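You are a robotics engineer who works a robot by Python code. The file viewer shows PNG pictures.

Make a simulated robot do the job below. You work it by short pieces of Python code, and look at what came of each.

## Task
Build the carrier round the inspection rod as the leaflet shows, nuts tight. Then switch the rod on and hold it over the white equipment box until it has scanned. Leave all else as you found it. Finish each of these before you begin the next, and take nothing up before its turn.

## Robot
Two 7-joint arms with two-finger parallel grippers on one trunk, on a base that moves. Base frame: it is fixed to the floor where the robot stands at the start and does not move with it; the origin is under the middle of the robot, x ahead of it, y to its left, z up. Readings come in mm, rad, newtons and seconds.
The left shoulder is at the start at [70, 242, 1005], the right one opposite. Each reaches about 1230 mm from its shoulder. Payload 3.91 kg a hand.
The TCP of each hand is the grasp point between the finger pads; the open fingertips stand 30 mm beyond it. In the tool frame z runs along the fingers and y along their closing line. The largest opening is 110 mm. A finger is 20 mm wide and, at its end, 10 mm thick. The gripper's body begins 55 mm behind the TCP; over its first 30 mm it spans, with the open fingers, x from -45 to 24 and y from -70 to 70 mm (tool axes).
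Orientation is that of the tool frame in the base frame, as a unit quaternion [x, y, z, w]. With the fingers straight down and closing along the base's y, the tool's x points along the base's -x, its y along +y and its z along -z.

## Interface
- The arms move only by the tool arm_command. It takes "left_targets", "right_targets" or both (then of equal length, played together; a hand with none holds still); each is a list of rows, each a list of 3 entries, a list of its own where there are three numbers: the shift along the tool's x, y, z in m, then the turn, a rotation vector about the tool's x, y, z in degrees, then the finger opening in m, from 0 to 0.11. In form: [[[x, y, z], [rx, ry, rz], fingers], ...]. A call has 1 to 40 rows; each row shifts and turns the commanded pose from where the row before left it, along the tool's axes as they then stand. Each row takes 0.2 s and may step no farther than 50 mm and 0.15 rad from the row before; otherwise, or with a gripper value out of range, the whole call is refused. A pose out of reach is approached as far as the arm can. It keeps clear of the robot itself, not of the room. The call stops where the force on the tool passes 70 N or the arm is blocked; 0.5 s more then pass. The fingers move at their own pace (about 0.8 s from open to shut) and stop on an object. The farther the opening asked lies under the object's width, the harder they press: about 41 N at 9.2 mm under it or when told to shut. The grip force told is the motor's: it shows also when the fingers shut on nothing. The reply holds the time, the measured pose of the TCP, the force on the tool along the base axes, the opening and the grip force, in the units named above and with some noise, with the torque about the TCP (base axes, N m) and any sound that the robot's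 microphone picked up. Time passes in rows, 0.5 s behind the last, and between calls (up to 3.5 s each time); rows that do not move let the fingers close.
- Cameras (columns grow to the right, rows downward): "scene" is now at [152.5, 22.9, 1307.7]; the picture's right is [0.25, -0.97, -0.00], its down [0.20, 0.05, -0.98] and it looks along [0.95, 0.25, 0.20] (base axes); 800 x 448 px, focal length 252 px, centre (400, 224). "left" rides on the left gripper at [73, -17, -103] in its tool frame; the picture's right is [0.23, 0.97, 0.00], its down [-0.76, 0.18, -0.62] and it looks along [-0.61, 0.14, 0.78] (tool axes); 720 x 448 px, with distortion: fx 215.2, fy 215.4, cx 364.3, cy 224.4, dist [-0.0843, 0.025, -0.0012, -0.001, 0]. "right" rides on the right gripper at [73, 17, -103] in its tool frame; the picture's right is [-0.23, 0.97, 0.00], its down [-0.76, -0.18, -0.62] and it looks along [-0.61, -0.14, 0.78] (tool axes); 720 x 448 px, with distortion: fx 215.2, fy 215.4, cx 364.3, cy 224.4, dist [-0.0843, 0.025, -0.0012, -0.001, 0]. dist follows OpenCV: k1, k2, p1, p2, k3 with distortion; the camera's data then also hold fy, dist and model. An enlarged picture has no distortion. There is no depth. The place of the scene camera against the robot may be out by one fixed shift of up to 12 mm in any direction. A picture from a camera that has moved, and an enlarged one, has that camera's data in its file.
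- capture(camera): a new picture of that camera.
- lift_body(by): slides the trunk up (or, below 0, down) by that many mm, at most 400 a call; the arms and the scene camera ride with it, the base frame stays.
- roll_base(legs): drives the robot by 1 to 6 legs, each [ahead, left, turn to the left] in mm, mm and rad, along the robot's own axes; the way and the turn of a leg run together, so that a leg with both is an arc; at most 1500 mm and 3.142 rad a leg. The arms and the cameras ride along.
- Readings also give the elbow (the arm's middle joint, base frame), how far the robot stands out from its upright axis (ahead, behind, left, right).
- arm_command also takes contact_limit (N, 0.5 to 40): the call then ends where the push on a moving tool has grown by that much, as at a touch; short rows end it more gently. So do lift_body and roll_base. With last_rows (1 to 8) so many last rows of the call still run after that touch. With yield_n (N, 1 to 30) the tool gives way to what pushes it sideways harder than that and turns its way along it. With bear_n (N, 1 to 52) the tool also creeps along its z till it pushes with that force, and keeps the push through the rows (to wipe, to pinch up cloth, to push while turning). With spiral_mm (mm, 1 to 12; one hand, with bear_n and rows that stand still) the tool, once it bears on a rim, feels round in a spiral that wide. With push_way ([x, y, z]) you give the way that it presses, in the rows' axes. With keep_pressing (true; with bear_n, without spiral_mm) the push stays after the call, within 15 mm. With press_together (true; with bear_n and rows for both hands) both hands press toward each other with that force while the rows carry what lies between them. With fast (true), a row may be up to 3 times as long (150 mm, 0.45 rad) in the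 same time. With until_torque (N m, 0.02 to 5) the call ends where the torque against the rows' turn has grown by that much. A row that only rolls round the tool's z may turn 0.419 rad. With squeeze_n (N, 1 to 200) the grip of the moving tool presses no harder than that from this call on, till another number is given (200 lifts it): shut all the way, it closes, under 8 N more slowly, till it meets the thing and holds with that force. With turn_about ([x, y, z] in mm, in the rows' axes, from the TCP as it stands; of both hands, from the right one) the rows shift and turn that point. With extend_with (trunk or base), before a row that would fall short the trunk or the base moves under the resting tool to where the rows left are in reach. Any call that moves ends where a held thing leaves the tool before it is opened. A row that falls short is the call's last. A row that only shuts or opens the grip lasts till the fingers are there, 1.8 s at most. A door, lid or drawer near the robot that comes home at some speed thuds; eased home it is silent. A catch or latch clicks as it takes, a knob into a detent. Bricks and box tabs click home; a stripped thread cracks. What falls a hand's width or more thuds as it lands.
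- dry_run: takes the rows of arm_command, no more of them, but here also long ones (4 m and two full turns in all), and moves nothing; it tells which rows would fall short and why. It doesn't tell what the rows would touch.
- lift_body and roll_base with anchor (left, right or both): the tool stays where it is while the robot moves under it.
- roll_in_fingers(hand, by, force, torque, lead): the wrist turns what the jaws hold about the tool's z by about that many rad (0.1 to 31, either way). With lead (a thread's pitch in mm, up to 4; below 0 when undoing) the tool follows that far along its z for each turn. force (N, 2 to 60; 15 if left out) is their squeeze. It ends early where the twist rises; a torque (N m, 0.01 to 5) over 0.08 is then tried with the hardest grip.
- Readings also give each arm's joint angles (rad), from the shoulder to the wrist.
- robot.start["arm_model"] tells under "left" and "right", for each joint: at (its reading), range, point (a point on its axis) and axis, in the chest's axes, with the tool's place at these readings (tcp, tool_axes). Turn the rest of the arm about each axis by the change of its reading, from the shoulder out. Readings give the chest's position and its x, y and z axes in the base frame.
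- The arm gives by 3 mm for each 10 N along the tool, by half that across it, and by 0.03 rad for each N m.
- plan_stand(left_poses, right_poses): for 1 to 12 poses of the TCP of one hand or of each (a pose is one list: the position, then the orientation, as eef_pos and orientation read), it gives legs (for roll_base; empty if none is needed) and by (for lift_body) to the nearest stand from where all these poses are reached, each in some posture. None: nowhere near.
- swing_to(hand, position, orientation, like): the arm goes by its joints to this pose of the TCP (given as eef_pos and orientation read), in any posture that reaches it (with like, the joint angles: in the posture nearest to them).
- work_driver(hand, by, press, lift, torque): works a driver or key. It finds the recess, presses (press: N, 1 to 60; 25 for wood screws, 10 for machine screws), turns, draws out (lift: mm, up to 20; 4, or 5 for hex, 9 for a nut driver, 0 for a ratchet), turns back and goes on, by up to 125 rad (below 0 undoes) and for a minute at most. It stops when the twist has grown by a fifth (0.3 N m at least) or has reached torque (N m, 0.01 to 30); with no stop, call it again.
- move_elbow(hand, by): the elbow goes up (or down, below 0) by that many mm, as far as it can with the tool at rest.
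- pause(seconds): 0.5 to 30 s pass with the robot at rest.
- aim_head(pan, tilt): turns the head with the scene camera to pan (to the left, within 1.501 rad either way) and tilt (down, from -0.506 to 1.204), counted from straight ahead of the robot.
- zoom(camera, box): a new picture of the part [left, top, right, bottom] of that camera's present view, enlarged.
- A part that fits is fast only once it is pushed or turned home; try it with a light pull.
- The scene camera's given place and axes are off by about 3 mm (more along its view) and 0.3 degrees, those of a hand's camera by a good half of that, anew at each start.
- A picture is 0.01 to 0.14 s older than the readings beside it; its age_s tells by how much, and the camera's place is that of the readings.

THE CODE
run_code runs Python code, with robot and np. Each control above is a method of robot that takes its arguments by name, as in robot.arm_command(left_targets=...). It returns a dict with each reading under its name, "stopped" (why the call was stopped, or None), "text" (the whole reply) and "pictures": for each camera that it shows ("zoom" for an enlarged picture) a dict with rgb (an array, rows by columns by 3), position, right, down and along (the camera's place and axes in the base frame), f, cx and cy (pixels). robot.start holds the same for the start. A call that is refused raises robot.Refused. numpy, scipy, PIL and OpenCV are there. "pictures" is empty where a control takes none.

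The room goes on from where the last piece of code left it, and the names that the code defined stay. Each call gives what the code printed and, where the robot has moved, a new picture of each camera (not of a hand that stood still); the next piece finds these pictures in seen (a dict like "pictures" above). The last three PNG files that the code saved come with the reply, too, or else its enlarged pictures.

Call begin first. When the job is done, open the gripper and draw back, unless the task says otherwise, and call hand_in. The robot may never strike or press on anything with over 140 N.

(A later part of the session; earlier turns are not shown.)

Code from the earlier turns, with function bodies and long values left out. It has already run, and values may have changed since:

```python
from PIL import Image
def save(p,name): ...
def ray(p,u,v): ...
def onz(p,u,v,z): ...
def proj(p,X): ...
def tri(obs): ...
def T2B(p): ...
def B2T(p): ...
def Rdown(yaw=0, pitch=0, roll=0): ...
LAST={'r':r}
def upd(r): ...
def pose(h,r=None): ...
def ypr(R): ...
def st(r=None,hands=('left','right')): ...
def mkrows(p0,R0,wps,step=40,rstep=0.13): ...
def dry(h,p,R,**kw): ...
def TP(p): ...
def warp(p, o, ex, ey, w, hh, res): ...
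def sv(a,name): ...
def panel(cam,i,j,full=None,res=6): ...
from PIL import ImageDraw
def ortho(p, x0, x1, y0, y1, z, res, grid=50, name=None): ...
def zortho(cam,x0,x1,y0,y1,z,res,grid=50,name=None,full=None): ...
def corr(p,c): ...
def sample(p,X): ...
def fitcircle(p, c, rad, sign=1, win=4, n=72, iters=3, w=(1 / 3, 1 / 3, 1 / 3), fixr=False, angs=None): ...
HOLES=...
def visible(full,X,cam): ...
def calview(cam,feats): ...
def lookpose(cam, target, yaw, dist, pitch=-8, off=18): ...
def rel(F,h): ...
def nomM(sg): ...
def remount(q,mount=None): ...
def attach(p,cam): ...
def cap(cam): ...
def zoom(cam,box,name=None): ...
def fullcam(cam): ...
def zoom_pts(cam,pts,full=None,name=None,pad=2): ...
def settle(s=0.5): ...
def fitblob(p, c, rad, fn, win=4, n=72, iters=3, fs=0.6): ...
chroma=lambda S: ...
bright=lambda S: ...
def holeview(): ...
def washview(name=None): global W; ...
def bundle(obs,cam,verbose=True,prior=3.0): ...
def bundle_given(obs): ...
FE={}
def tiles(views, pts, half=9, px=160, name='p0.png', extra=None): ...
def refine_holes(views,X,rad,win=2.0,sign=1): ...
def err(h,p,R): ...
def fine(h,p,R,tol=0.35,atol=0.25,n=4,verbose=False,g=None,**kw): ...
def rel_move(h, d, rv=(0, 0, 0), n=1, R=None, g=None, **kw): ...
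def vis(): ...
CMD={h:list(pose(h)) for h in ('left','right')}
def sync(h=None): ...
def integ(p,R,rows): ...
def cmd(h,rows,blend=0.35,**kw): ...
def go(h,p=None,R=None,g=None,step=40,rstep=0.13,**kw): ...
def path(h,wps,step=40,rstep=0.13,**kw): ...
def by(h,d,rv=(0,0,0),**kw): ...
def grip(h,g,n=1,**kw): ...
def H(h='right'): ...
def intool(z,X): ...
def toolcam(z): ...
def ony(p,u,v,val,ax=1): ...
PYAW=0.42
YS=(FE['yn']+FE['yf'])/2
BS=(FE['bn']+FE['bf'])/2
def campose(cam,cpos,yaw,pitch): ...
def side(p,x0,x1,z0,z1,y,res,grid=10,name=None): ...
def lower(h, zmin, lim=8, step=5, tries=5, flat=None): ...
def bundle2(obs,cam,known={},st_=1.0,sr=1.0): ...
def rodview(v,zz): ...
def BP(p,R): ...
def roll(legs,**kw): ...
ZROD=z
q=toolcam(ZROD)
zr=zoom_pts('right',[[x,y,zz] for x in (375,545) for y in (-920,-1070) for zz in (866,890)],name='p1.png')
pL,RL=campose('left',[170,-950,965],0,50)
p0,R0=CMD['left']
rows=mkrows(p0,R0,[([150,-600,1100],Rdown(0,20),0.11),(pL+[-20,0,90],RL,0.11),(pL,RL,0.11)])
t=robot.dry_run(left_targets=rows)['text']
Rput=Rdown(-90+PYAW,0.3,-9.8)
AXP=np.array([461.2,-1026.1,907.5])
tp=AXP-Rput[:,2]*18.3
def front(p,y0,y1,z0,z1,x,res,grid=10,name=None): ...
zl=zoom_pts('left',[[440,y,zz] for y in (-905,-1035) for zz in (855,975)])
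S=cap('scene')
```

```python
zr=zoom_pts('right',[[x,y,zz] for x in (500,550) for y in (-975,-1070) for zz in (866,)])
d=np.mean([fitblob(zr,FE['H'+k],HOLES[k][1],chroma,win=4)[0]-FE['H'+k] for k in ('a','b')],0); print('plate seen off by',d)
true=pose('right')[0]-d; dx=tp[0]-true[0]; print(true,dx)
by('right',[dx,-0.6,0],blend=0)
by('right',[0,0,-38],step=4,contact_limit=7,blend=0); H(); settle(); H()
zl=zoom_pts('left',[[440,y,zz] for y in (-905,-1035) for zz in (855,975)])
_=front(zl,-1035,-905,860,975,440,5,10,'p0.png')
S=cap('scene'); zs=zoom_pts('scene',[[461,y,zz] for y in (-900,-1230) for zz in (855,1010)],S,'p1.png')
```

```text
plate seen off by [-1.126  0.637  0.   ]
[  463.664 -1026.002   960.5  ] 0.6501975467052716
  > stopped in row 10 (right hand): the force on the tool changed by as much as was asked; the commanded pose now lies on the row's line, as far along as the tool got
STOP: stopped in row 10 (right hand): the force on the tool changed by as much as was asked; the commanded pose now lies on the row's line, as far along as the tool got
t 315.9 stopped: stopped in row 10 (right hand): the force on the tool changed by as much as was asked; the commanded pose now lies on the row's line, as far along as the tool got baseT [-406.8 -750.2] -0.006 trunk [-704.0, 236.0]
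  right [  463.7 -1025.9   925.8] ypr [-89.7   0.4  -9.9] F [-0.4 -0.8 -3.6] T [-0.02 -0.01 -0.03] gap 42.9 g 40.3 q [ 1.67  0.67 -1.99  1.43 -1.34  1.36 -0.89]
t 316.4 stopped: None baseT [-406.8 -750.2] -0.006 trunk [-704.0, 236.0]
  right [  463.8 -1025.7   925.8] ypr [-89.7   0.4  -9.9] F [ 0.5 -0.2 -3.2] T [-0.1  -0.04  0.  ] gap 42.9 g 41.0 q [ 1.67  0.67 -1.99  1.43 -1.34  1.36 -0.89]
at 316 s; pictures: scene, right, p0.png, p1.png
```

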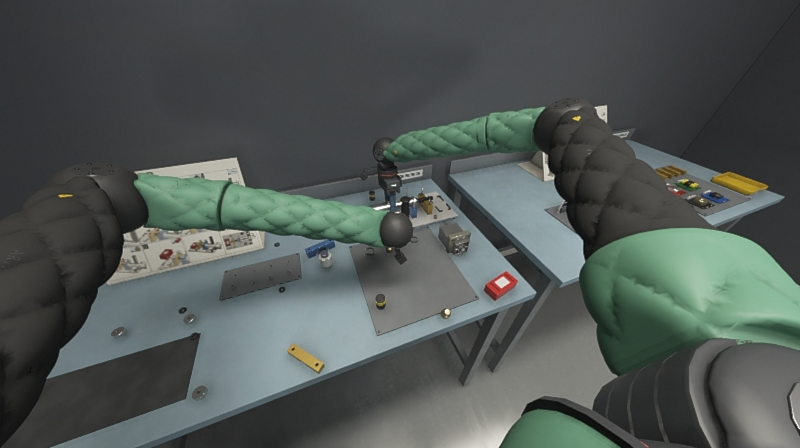

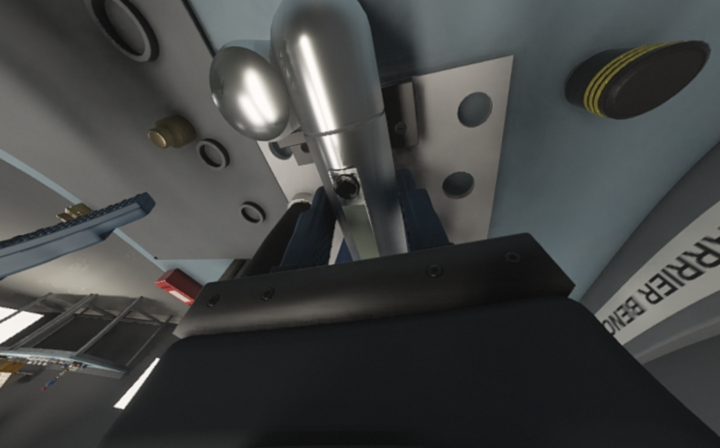

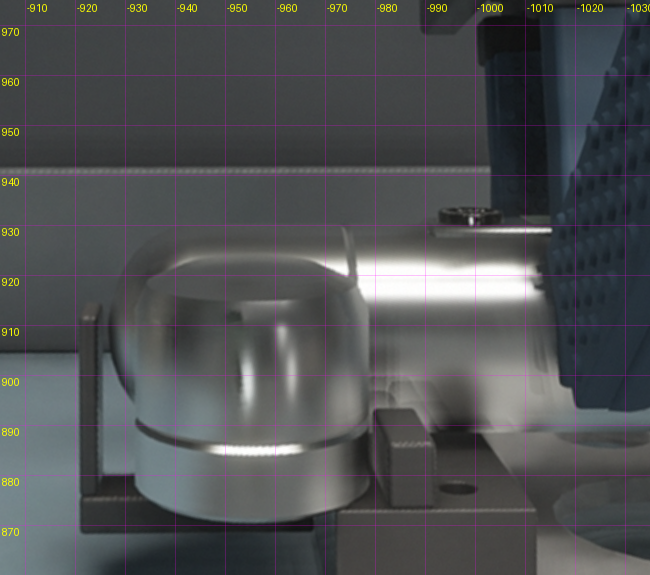

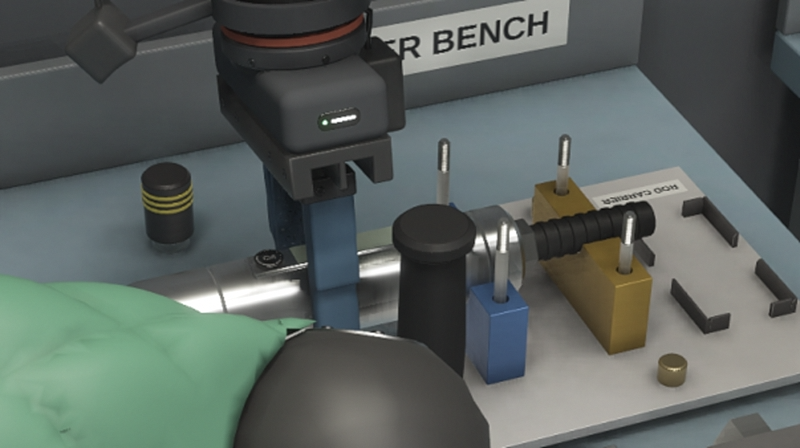

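```python
by('right',[0,0,-1.5],blend=0); H()
grip('right',0.056); H()
by('right',-Rput[:,2]*60,step=15); H()
go('right',[470,-1050,1075],Rdown(-90,0,0),g=0.11); settle()
zl=zoom_pts('left',[[440,y,zz] for y in (-905,-1035) for zz in (855,975)])
_=front(zl,-1035,-905,860,975,440,4,10,'p0.png')
go('right',[470,-1080,1075],Rdown(0,0,0)); settle()
_,PL=zortho('right',370,560,-1270,-910,907,3,20,'p1.png')
```

```text
t 316.8 stopped: None baseT [-406.8 -750.2] -0.006 trunk [-704.0, 236.0]
  right [  463.9 -1025.9   925.8] ypr [-89.7   0.4  -9.9] F [-0.   1.3 -0.2] T [-0.11 -0.   -0.01] gap 42.9 g 39.8 q [ 1.67  0.67 -1.99  1.43 -1.34  1.36 -0.89]
t 317.7 stopped: None baseT [-406.8 -750.2] -0.006 trunk [-704.0, 236.0]
  right [  463.7 -1025.7   924.1] ypr [-89.6   0.2  -9.9] F [-0.8 -0.3  1.2] T [-0.03 -0.04  0.04] gap 55.8 g 0.1 q [ 1.66  0.67 -1.99  1.43 -1.34  1.36 -0.89]
t 318.9 stopped: None baseT [-406.8 -750.2] -0.006 trunk [-704.0, 236.0]
  right [  474.  -1024.4   981.5] ypr [-89.6   0.2  -9.9] F [-0.1  0.   0.6] T [-0.01 -0.01 -0.01] gap 55.8 g 0.1 q [ 1.72  0.67 -1.96  1.42 -1.31  1.43 -0.9 ]
at 325 s; pictures: scene, right, p0.png, p1.png
```

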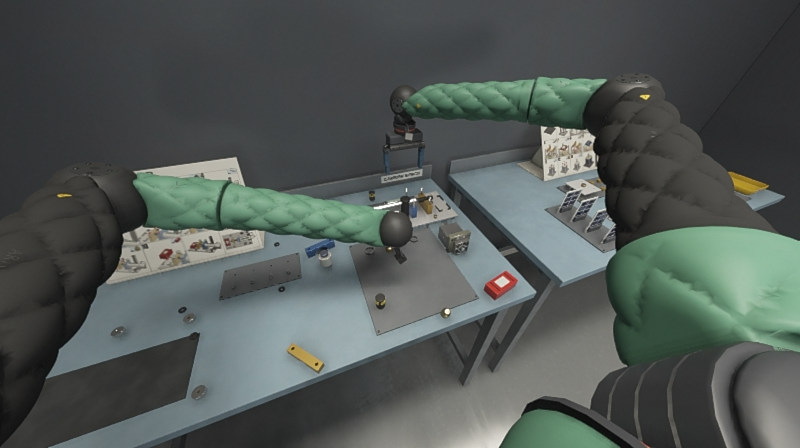

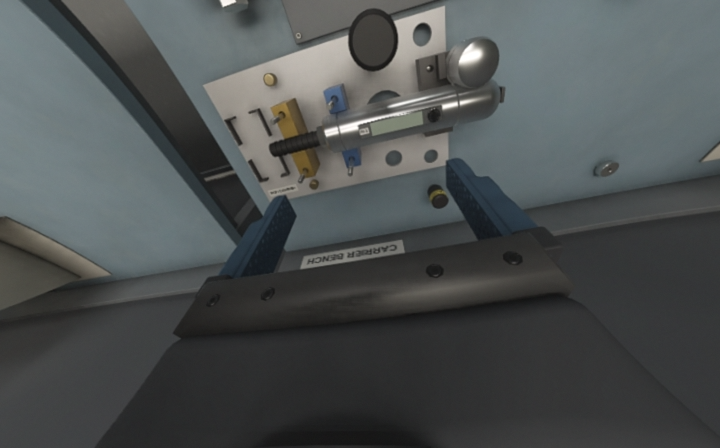

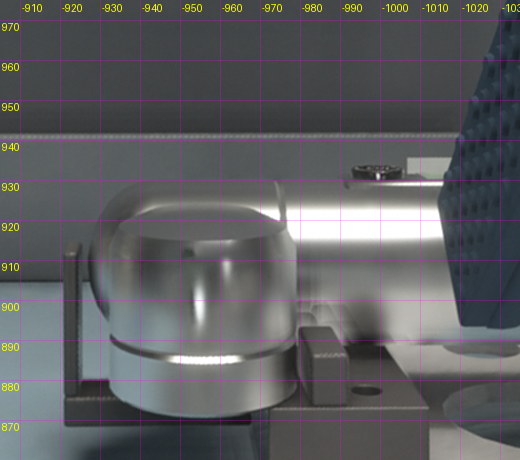

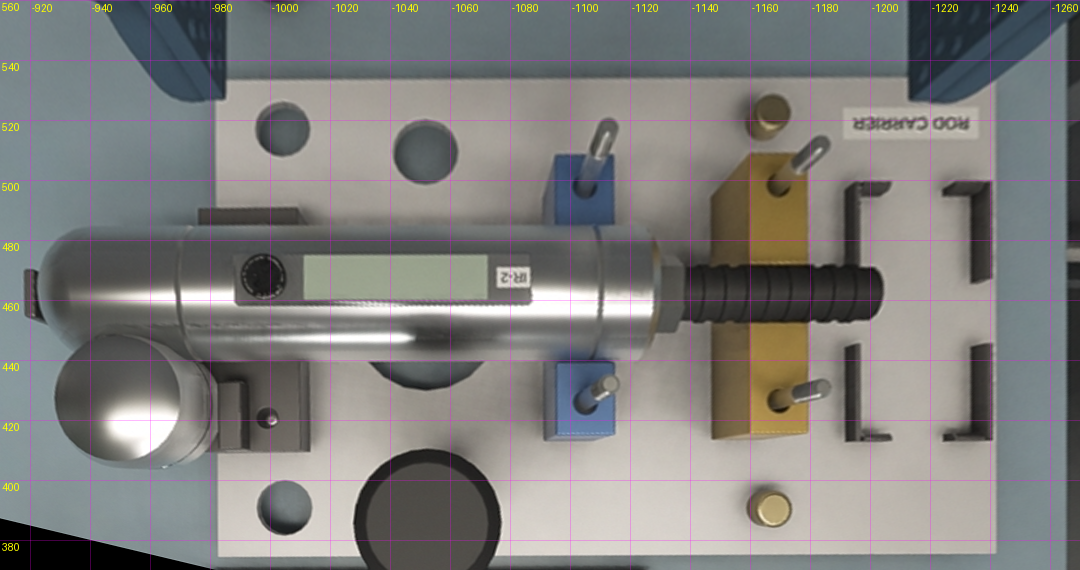

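```python
path('left',[(pL+[-30,0,120],RL),([150,-600,1120],Rdown(0,20)),([120,-300,1130],Rdown(0,0))])
CV=[]
def views(cam,target,specs,pts,zmin,names=None):
    out=[]
    for i,(yaw,pitch,off,dist) in enumerate(specs):
        p,R=lookpose(cam,target,yaw,dist,pitch,off); p[2]=max(p[2],zmin)
        go(cam,p,R); settle()
        out.append(zoom_pts(cam,pts,name=names[i] if names else None))
    return out
def box(c,dx,dy,z0,z1): return [[c[0]+i*dx,c[1]+j*dy,zz] for i in (-1,1) for j in (-1,1) for zz in (z0,z1)]
go('right',[385,-760,1075],Rdown(0))
BV=views('right',[375,-750,885],[(0,0,24,230),(-170,0,14,230)],box([365,-750],50,60,853,890),985)
sv(np.hstack([BV[0]['rgb'],BV[1]['rgb']]),'p0.png')
YV=views('right',[40,-665,870],[(-130,0,14,220),(0,0,14,220)],box([40,-665],55,50,853,875),985)
sv(np.hstack([YV[0]['rgb'],YV[1]['rgb']]),'p1.png'); st()
```

```text
t 349.4 stopped: None baseT [-406.8 -750.2] -0.006 trunk [-701.0, 239.0]
  left [ 117.4 -300.9 1129.5] ypr [ 0.  -0.2 -0.3] F [-0.8  0.2  0.1] T [ 0.01 -0.01 -0.02] gap 110.2 g 0.1 q [ 1.71  1.5  -1.55  2.3  -1.46  1.68 -2.32]
  right [  23.1 -662.5  986.5] ypr [0.  0.1 0.2] F [ 0.1 -0.6  0.3] T [-0.03  0.   -0.01] gap 109.8 g 0.0 q [ 1.86  0.25 -1.98  2.32 -1.6   1.13 -1.12]
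at 349 s; pictures: scene, right, left, p0.png, p1.png
```

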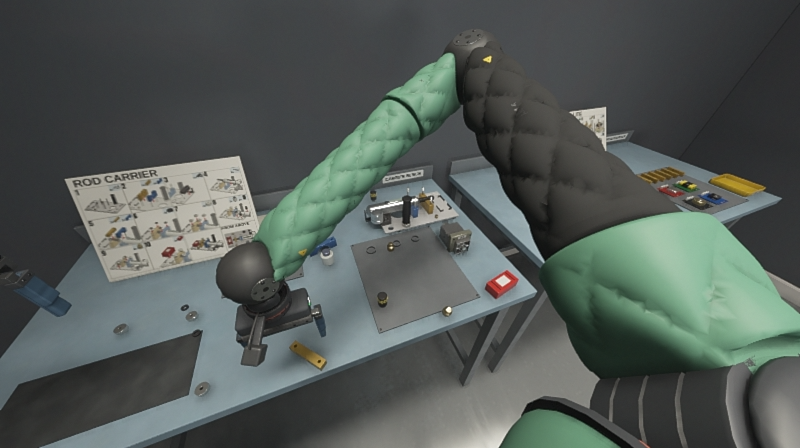

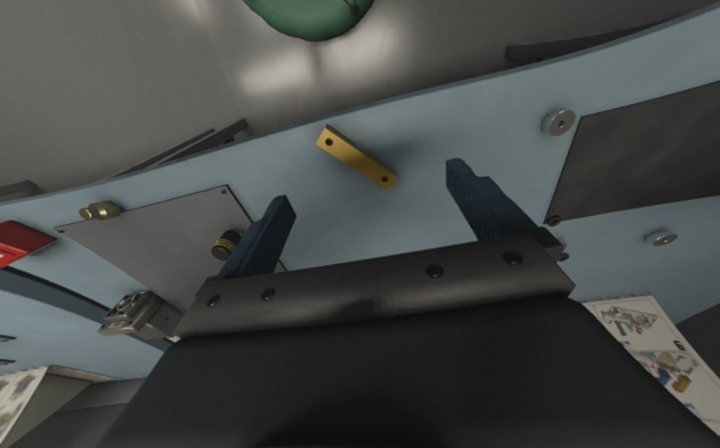

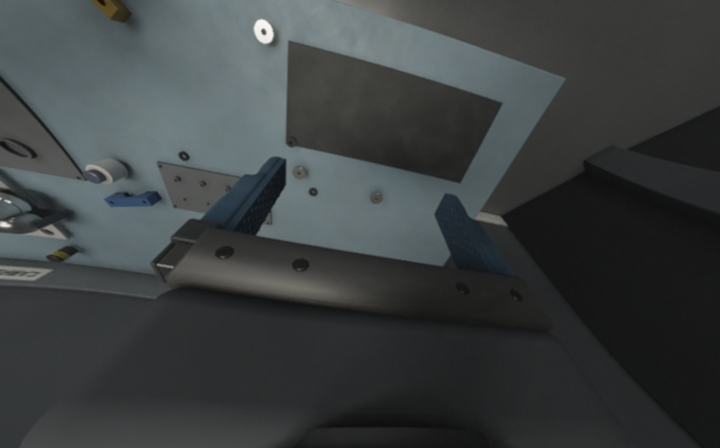

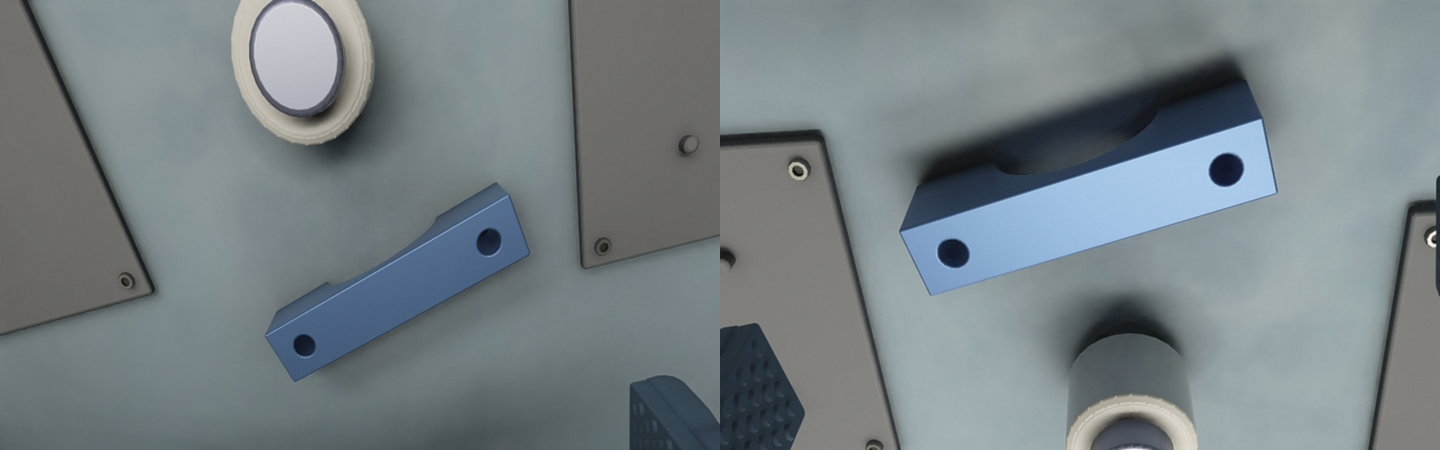

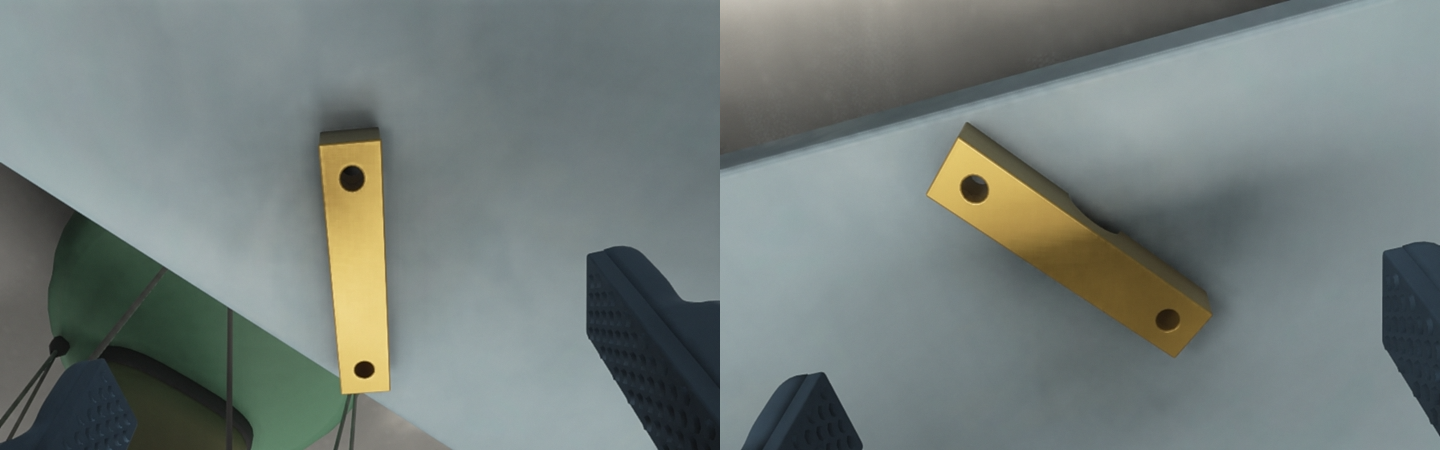

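```python
A,B=BV
for k,ob in {'bc1':[(A,489,242),(B,233,253)],'bc2':[(A,304,345),(B,506,170)]}.items():
    X,e=tri(ob); X,e,rr=refine_holes(BV,X,3.9); FE[k]=X; print(k,X.round(2),e,rr)
print('blue corner top',tri([(A,529,254),(B,180,232)]),'bottom',ony(B,198,186,tri([(A,529,254),(B,180,232)])[0][0],0))
print('white top',onz(A,298,56,905),'mat screw',tri([(A,603,246),(B,79,169)]))
A,B=YV
for k,ob in {'yc1':[(A,352,178),(B,448,320)],'yc2':[(A,364,369),(B,254,188)]}.items():
    X,e=tri(ob); X,e,rr=refine_holes(YV,X,3.9); FE[k]=X; print(k,X.round(2),e,rr)
for a_,b_ in (('yc1','yc2'),('bc1','bc2')):
    d=FE[a_]-FE[b_]; print(np.linalg.norm(d),np.degrees(np.arctan2(d[1],d[0])),(FE[a_]+FE[b_])/2)
```

```text
bc1 [ 367.81 -714.22  879.33] [0.11, 0.11] 4.13
bc2 [ 386.15 -784.39  879.31] [0.25, 0.25] 4.2
blue corner top (array([ 374.501, -701.488,  879.171]), [0.01, 0.01]) bottom [ 374.501 -701.442  849.165]
white top [ 309.215 -757.734  905.   ] mat screw (array([ 383.765, -671.367,  855.782]), [0.01, 0.01])
yc1 [  64.22 -647.85  868.29] [0.8, 0.8] 3.93
yc2 [   9.79 -695.59  868.36] [0.69, 0.69] 4.11
72.40255429410361 41.25498617932855 [  37.007 -671.72   868.328]
72.5293165412791 104.64458239399264 [ 376.976 -749.305  879.317]
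at 349 s; pictures: none, as the robot has not moved
```

```python
def pick_cap(k1,k2,zt):
    c=(FE[k1]+FE[k2])/2; d=FE[k1]-FE[k2]; yaw=np.degrees(np.arctan2(d[1],d[0]))-90
    R=Rdown(yaw)
    go('right',[c[0],c[1],990],R,g=0.11); go('right',[c[0],c[1],925],R,step=25); settle()
    z=zoom_pts('right',[c+R@[i,j,0] for i in (-25,25) for j in (-60,60)])
    cs=[intool(z,fitcircle(z,FE[k],4.0,win=3)[0]) for k in (k1,k2)]; print(cs)
    e=(cs[0]+cs[1])/2; dd=cs[0]-cs[1]; ang=np.degrees(np.arctan2(dd[0],dd[1])); print('off',e,ang)
    by('right',R@[e[0],e[1],0],rv=(0,0,ang),blend=0)
    by('right',[0,0,zt-925],step=10,contact_limit=6); H()
    if LAST['r']['stopped']: return
    grip('right',0.0,squeeze_n=45); H()
    by('right',[0,0,40],step=12); H()
    p,R=pose('right')
    z=zoom_pts('right',[p+R@[i,j,k] for i in (-15,15) for j in (-55,55) for k in (0,35)],name='p0.png')
    q=toolcam(z); zz=zt-c[2]
    hs=[fitcircle(q,[0,j,zz],4.0,win=2.5) for j in (36,-36)]; print(hs)
    return [h_[0] for h_ in hs]
hs=pick_cap('yc1','yc2',885)
```

```text
[array([ 0.773, 37.683, 55.744]), array([  0.646, -33.964,  55.601])]
off [ 0.709  1.859 55.672] 0.10146943064035897
t 355.2 stopped: None baseT [-406.8 -750.2] -0.006 trunk [-701.0, 239.0]
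  right [  36.9 -669.5  883.9] ypr [-48.8   0.2   0.1] F [-0.9 -1.  -0.5] T [0.01 0.04 0.04] gap 109.8 g 0.1 q [ 1.73  0.22 -2.11  2.25 -1.79  1.09 -0.26]
t 356.5 stopped: None baseT [-406.8 -750.2] -0.006 trunk [-701.0, 239.0]
  right [  36.8 -669.7  883.8] ypr [-48.7   0.1  -0. ] F [-0.  -0.2  0.1] T [-0.07  0.02  0.  ] gap 92.5 g 40.8 q [ 1.73  0.22 -2.11  2.25 -1.78  1.09 -0.26]
t 357.8 stopped: None baseT [-406.8 -750.2] -0.006 trunk [-701.0, 239.0]
  right [  38.1 -671.7  924. ] ypr [-48.8   0.1  -0. ] F [ 0.9  0.4 -1.1] T [ 0.01 -0.02  0.04] gap 92.5 g 41.4 q [ 1.78  0.24 -2.07  2.28 -1.72  1.1  -0.28]
[(array([-0.139, 36.373, 16.672]), np.float64(4.475666726672878), 0.4722222222222222), (array([ -2.731, -36.47 ,  16.672]), np.float64(3.902877486393643), 0.9861111111111112)]
at 358 s; pictures: scene, right, p0.png
```

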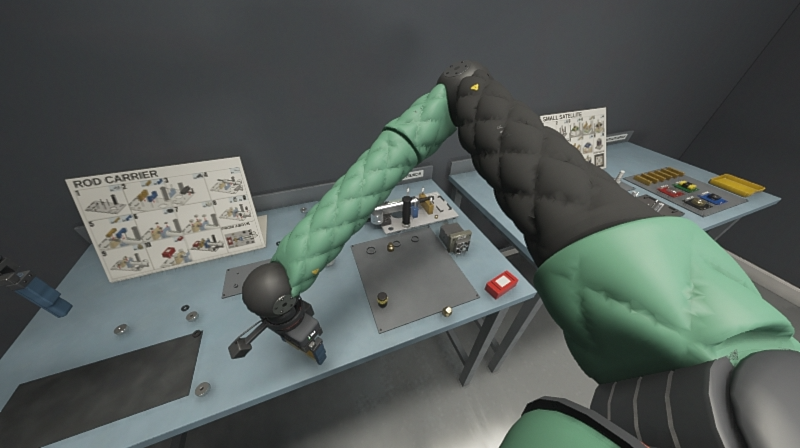

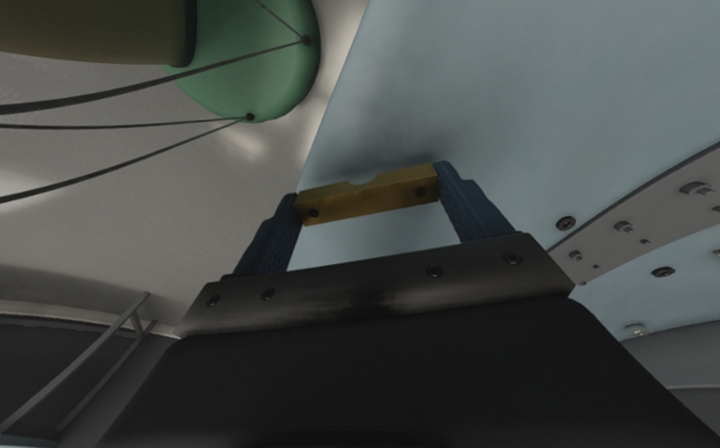

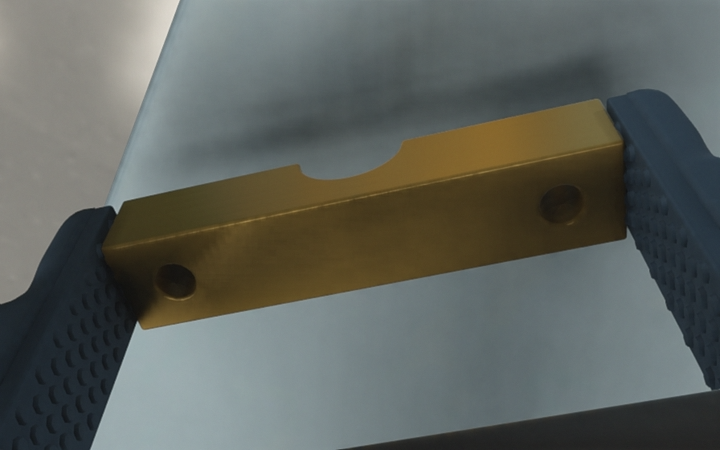

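```python
p,R=pose('right')
z=zoom_pts('right',[p+R@[i,j,k] for i in (-15,15) for j in (-55,55) for k in (0,35)]); q=toolcam(z)
for uv,zz in [((104,250),15.5),((624,142),15.5),((627,238),15.5),((144,329),15.5),((122,202),31.5),((600,98),31.5),((176,282),15.5),((562,205),15.5)]: print(onz(q,*uv,zz).round(2))
Rc=Rdown(-90+PYAW)
path('right',[([38,-672,1060],R),([300,-1000,1070],Rc),([YS[0],YS[1],1060],Rc)])
go('right',[YS[0],YS[1]+1,939.5+31.5+26],Rc,step=25); settle(); H()
zr=zoom_pts('right',[[x,y,zz] for x in (410,515) for y in (-1150,-1185) for zz in (910,985)],name='p0.png')
tiles([zr],[FE['yn'],FE['yf'],FE['bn'],FE['bf']],half=8,px=240,name='p1.png')
```

```text
[  7.74 -46.21  15.5 ]
[ 7.76 46.9  15.5 ]
[-11.52  47.04  15.5 ]
[-11.4  -46.54  15.5 ]
[  8.65 -46.42  31.5 ]
[ 8.74 46.85 31.5 ]
[ -2.07 -36.05  15.5 ]
[-1.94 36.09 15.5 ]
t 364.2 stopped: None baseT [-406.8 -750.2] -0.006 trunk [-701.0, 239.0]
  right [  462.2 -1167.3   996.5] ypr [-89.6  -0.    0. ] F [-0.1 -0.7 -0.1] T [-0.02  0.01  0.  ] gap 92.5 g 41.1 q [ 1.84  0.87 -2.1   1.49 -1.37  1.26 -1.03]
at 364 s; pictures: scene, right, p0.png, p1.png
```

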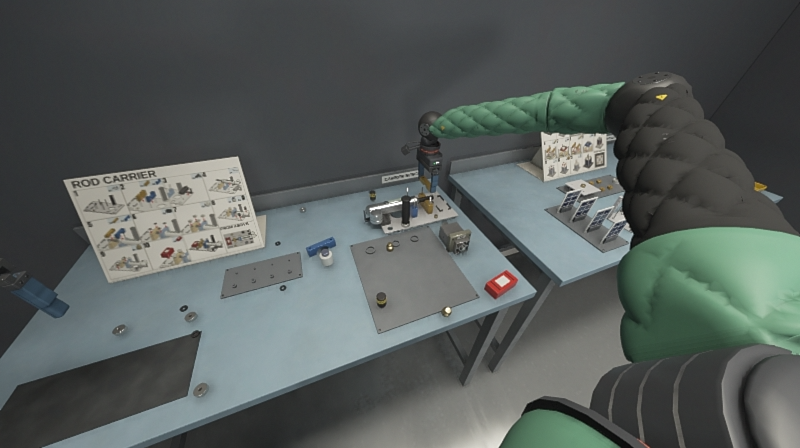

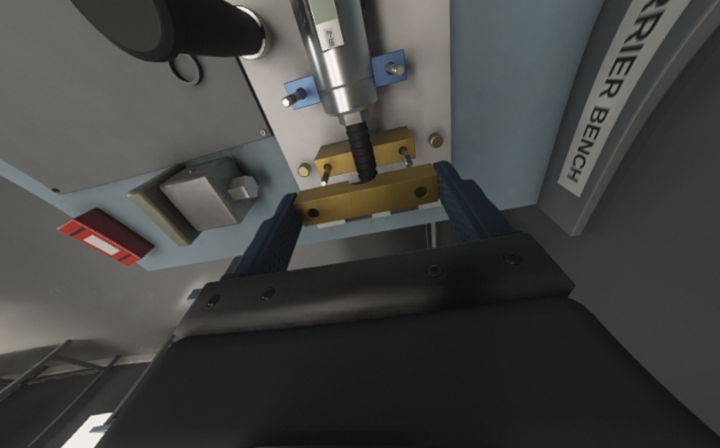

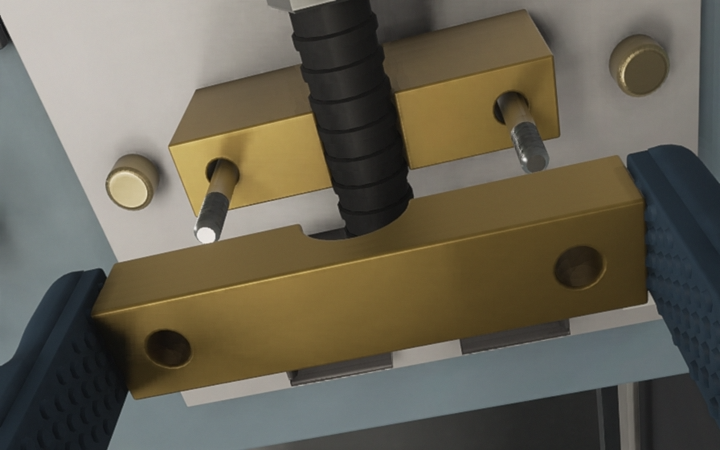

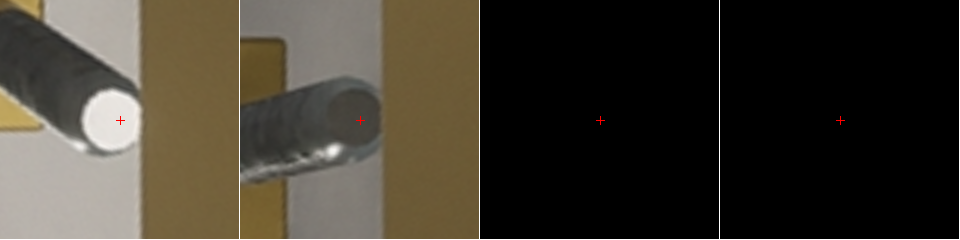

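```python
by('right',[0,-0.2,-20],step=10,blend=0); H()
lower('right',936,lim=6,step=3,flat=941.5)
zr=zoom_pts('right',[[x,y,zz] for x in (410,515) for y in (-1150,-1185) for zz in (880,945)],name='p0.png')
```

```text
t 365.1 stopped: None baseT [-406.8 -750.2] -0.006 trunk [-701.0, 239.0]
  right [  462.6 -1168.4   976. ] ypr [-89.7  -0.    0. ] F [ 0.1 -0.  -0.5] T [-0.03 -0.04  0.  ] gap 92.5 g 41.2 q [ 1.81  0.87 -2.1   1.49 -1.38  1.24 -1.03]
  > stopped in row 14 (right hand): the force on the tool changed by as much as was asked; the commanded pose now lies on the row's line, as far along as the tool got
STOP: stopped in row 14 (right hand): the force on the tool changed by as much as was asked; the commanded pose now lies on the row's line, as far along as the tool got
t 368.7 stopped: stopped in row 14 (right hand): the force on the tool changed by as much as was asked; the commanded pose now lies on the row's line, as far along as the tool got baseT [-406.8 -750.2] -0.006 trunk [-703.0, 237.0]
  right [  462.9 -1168.4   940.1] ypr [-89.6  -0.1  -0.1] F [ 0.1 -0.   1.1] T [-0.03  0.08 -0.01] gap 92.5 g 41.0 q [ 1.76  0.86 -2.11  1.47 -1.4   1.2  -1.03]
at 369 s; pictures: scene, right, p0.png
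```

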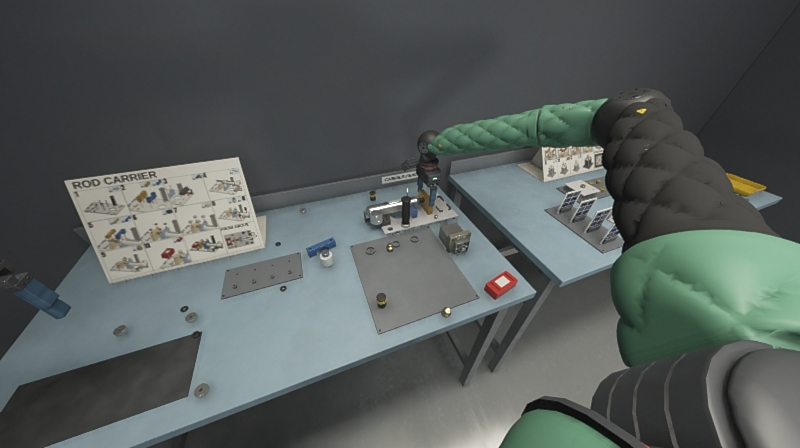

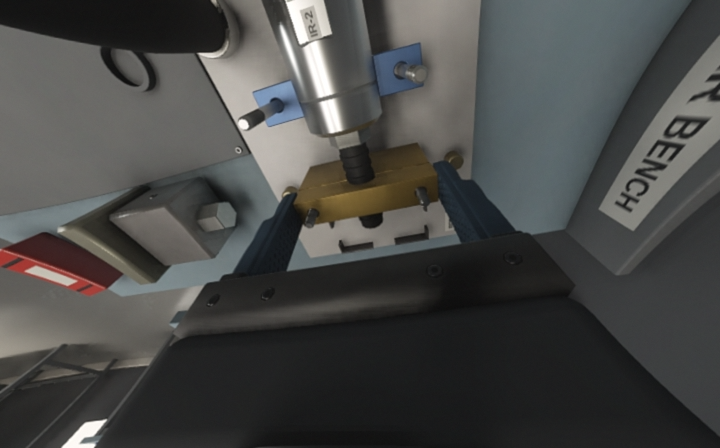

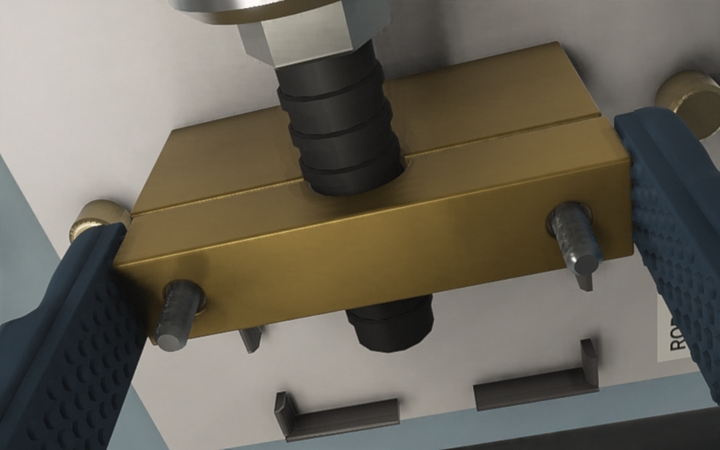

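```python
grip('right',0.106); by('right',[0,0,50],step=15); by('right',[0,0,80],g=0.11)
go('right',[380,-750,1070],Rdown(0))
hs=pick_cap('bc1','bc2',887)
```

```text
[array([-1.629, 37.735, 45.257]), array([ -1.324, -34.9  ,  45.316])]
off [-1.477  1.417 45.287] -0.24099095102896326
t 381.6 stopped: None baseT [-406.8 -750.2] -0.006 trunk [-703.0, 237.0]
  right [ 379.4 -747.8  886.6] ypr [14.3  0.1 -0.1] F [0.6 0.  0.1] T [0.   0.   0.05] gap 110.1 g 0.0 q [ 1.63  0.39 -1.98  1.63 -1.54  1.17 -2.18]
t 383.4 stopped: None baseT [-406.8 -750.2] -0.006 trunk [-703.0, 237.0]
  right [ 378.9 -748.2  886.5] ypr [14.3 -0.  -0.2] F [-0.5 -0.3  0.8] T [ 0.   -0.05 -0.02] gap 93.0 g 41.0 q [ 1.63  0.39 -1.98  1.63 -1.54  1.18 -2.18]
t 384.9 stopped: None baseT [-406.8 -750.2] -0.006 trunk [-703.0, 237.0]
  right [ 379.6 -746.9  927.7] ypr [14.3 -0.1 -0.2] F [ 0.4  0.6 -2. ] T [ 0.05 -0.01  0.02] gap 93.0 g 40.7 q [ 1.67  0.41 -1.96  1.65 -1.51  1.21 -2.18]
[(array([ 0.823, 36.408,  7.683]), np.float64(3.992536406719866), 1.0), (array([  0.811, -37.01 ,   7.683]), np.float64(4.003937766850417), 1.0)]
at 385 s; pictures: scene, right, p0.png
```

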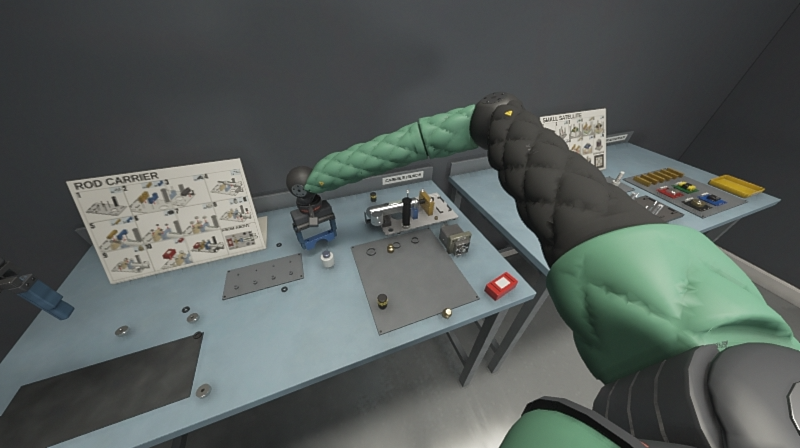

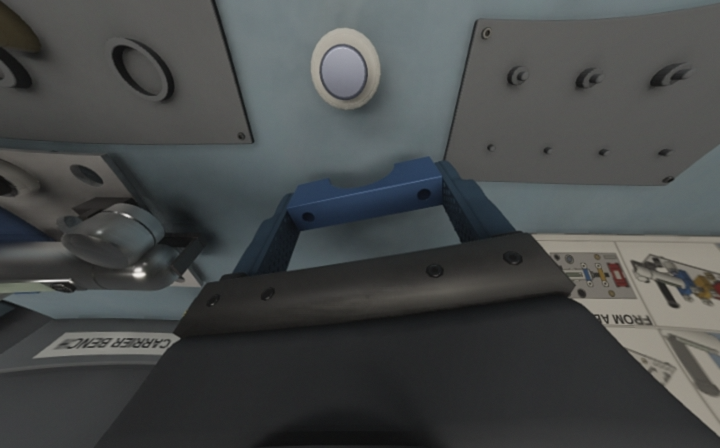

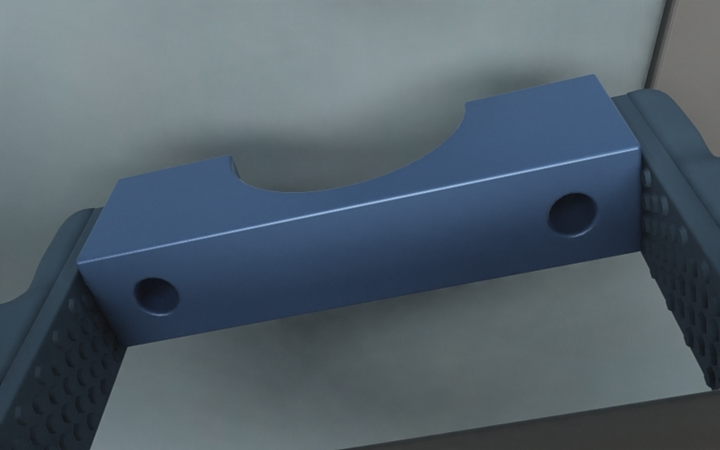

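```python
p,R=pose('right')
z=zoom_pts('right',[p+R@[i,j,k] for i in (-15,15) for j in (-55,55) for k in (0,35)]); q=toolcam(z)
for uv,zz in [((78,264),6),((640,147),6),((641,251),6),((128,346),6),((119,180),34),((594,74),34),((119,180),36),((594,74),36)]: print(onz(q,*uv,zz).round(2))
path('right',[([380,-748,1070],R),([400,-950,1080],Rc),([BS[0],BS[1]-2,1070],Rc)])
go('right',[BS[0],BS[1]-2,951+35+30],Rc,step=25); settle(); H()
zr=zoom_pts('right',[[x,y,zz] for x in (410,515) for y in (-1085,-1120) for zz in (910,1005)],name='p0.png')
tiles([zr],[FE['bn'],FE['bf']],half=8,px=240,name='p1.png')
```

```text
[ 11.34 -46.66   6.  ]
[11.58 46.89  6.  ]
[-7.92 46.9   6.  ]
[ -7.76 -45.93   6.  ]
[ 12.21 -46.11  34.  ]
[12.38 46.52 34.  ]
[ 11.32 -47.04  36.  ]
[11.5  46.95 36.  ]
t 391.6 stopped: None baseT [-406.8 -750.2] -0.006 trunk [-700.0, 240.0]
  right [  460.7 -1108.4  1016. ] ypr [-89.4  -0.   -0.1] F [ 0.8  0.3 -1.2] T [ 0.04 -0.01  0.04] gap 93.0 g 40.7 q [ 1.84  0.82 -2.07  1.53 -1.37  1.28 -0.95]
at 392 s; pictures: scene, right, p0.png, p1.png
```

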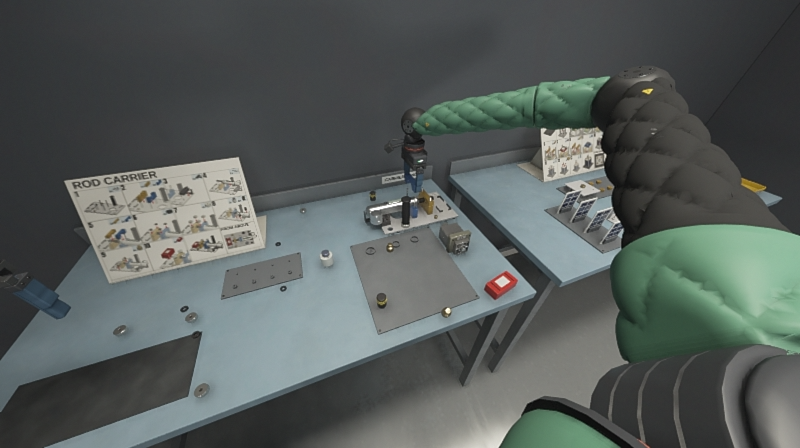

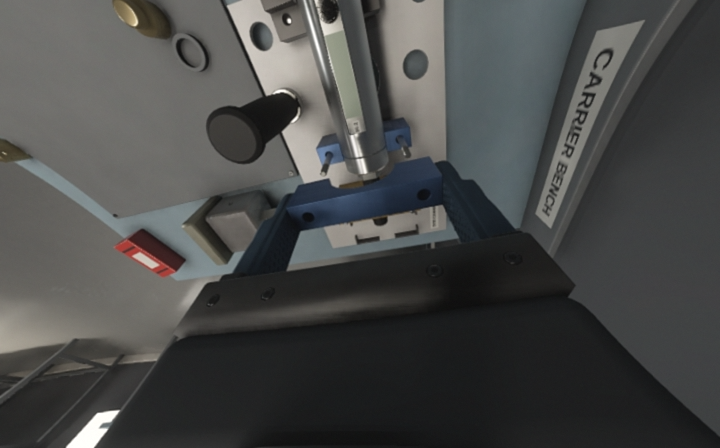

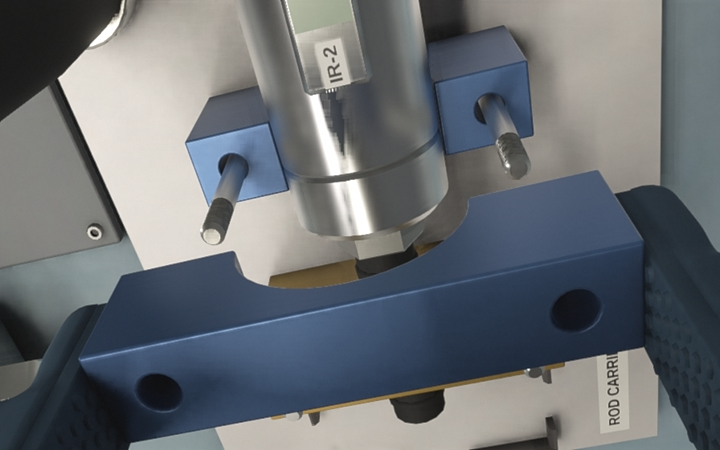

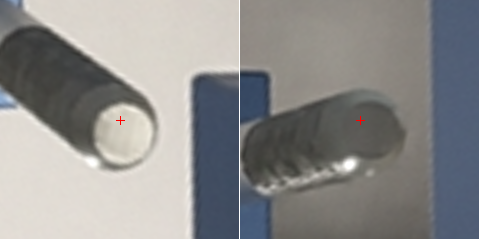

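```python
by('right',[0.2,0.9,-24],step=10,blend=0); H()
lower('right',940,lim=6,step=3,flat=945)
zr=zoom_pts('right',[[x,y,zz] for x in (410,515) for y in (-1085,-1120) for zz in (880,955)],name='p0.png')
```

```text
t 392.5 stopped: None baseT [-406.8 -750.2] -0.006 trunk [-700.0, 240.0]
  right [  461.7 -1105.9   991.7] ypr [-89.4  -0.   -0.1] F [-0.1 -0.5 -1.3] T [-0.02  0.01 -0.02] gap 93.0 g 40.5 q [ 1.81  0.81 -2.07  1.53 -1.39  1.25 -0.94]
t 396.4 stopped: None baseT [-406.8 -750.2] -0.006 trunk [-700.0, 240.0]
  right [  463.7 -1105.6   942.4] ypr [-89.5  -0.   -0.1] F [ 0.3 -1.   4.5] T [-0.06  0.01 -0.01] gap 93.0 g 40.9 q [ 1.76  0.8  -2.09  1.51 -1.4   1.2  -0.94]
at 396 s; pictures: scene, right, p0.png
```

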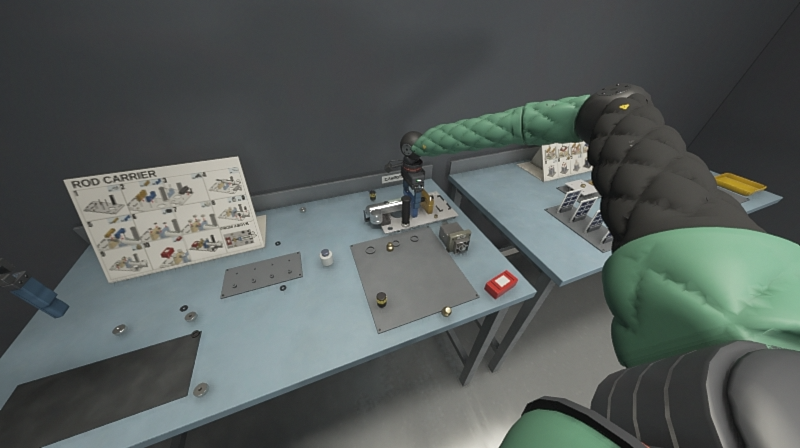

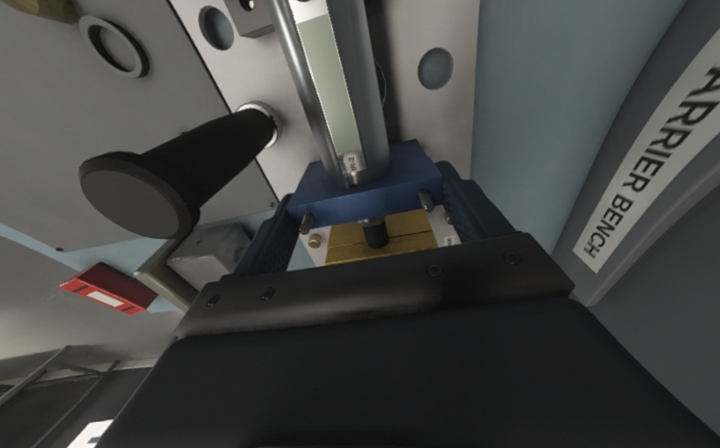

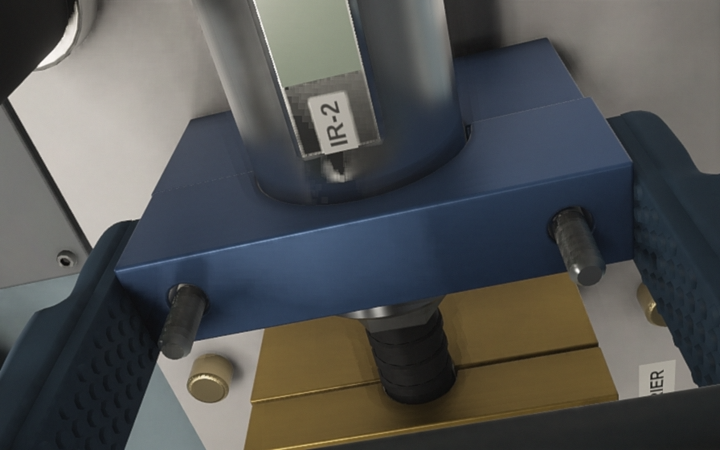

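```python
grip('right',0.106); by('right',[0,0,50],step=15); by('right',[0,0,80],g=0.11)
pS,RS=campose('right',[462,-1400,1000],90,45); print(pS)
p0,R0=CMD['right']
rows=mkrows(p0,R0,[([465,-1200,1090],Rdown(-180),0.11),([465,-1290,1090],Rdown(-270,20),0.11),(pS+[0,0,40],RS,0.11)])
print(len(rows),robot.dry_run(right_targets=rows[:40])['text'])
```

```text
[  479.38  -1275.868   978.859]
30 every row is in reach
at 401 s; pictures: scene, right
```

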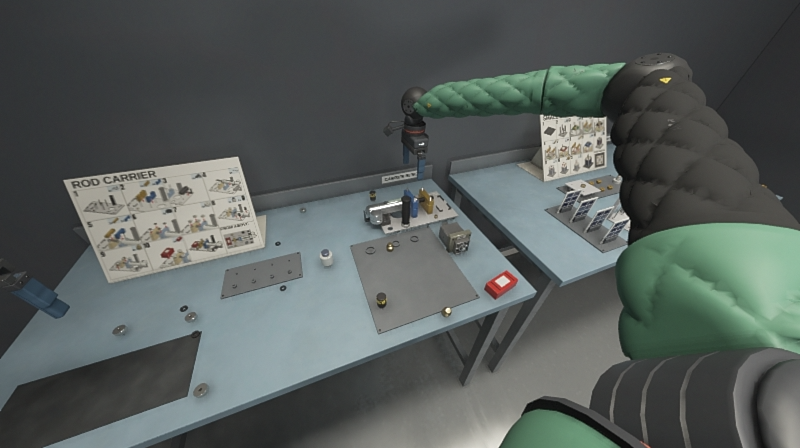

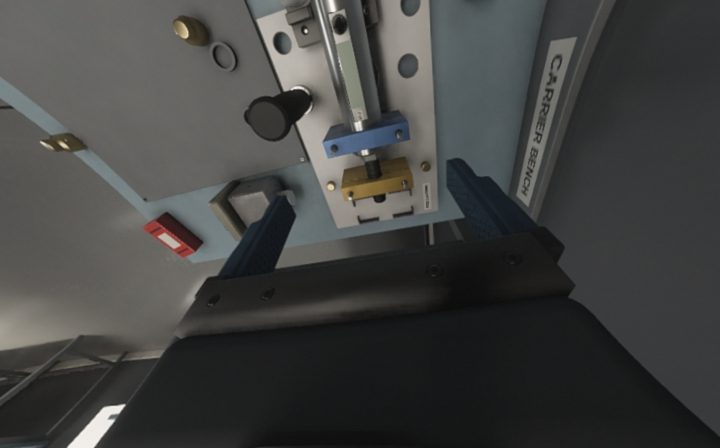

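```python
cmd('right',rows); settle(); H()
zr=zoom_pts('right',[[x,y,zz] for x in (405,520) for y in (-1115,-1180) for zz in (865,955)],name='p0.png')
_=side(zr,405,520,860,965,-1179.5,7,10,'p1.png')
ZTAIL=zr
```

```text
t 408.4 stopped: None baseT [-406.8 -750.2] -0.006 trunk [-700.0, 240.0]
  right [  479.3 -1273.9  1016.2] ypr [90.2 44.8 -0.2] F [0.2 0.5 0.3] T [-0.01  0.02  0.02] gap 110.2 g 0.1 q [ 1.7   0.99 -2.    1.14 -0.55  1.3   1.45]
at 408 s; pictures: scene, right, p0.png, p1.png
```

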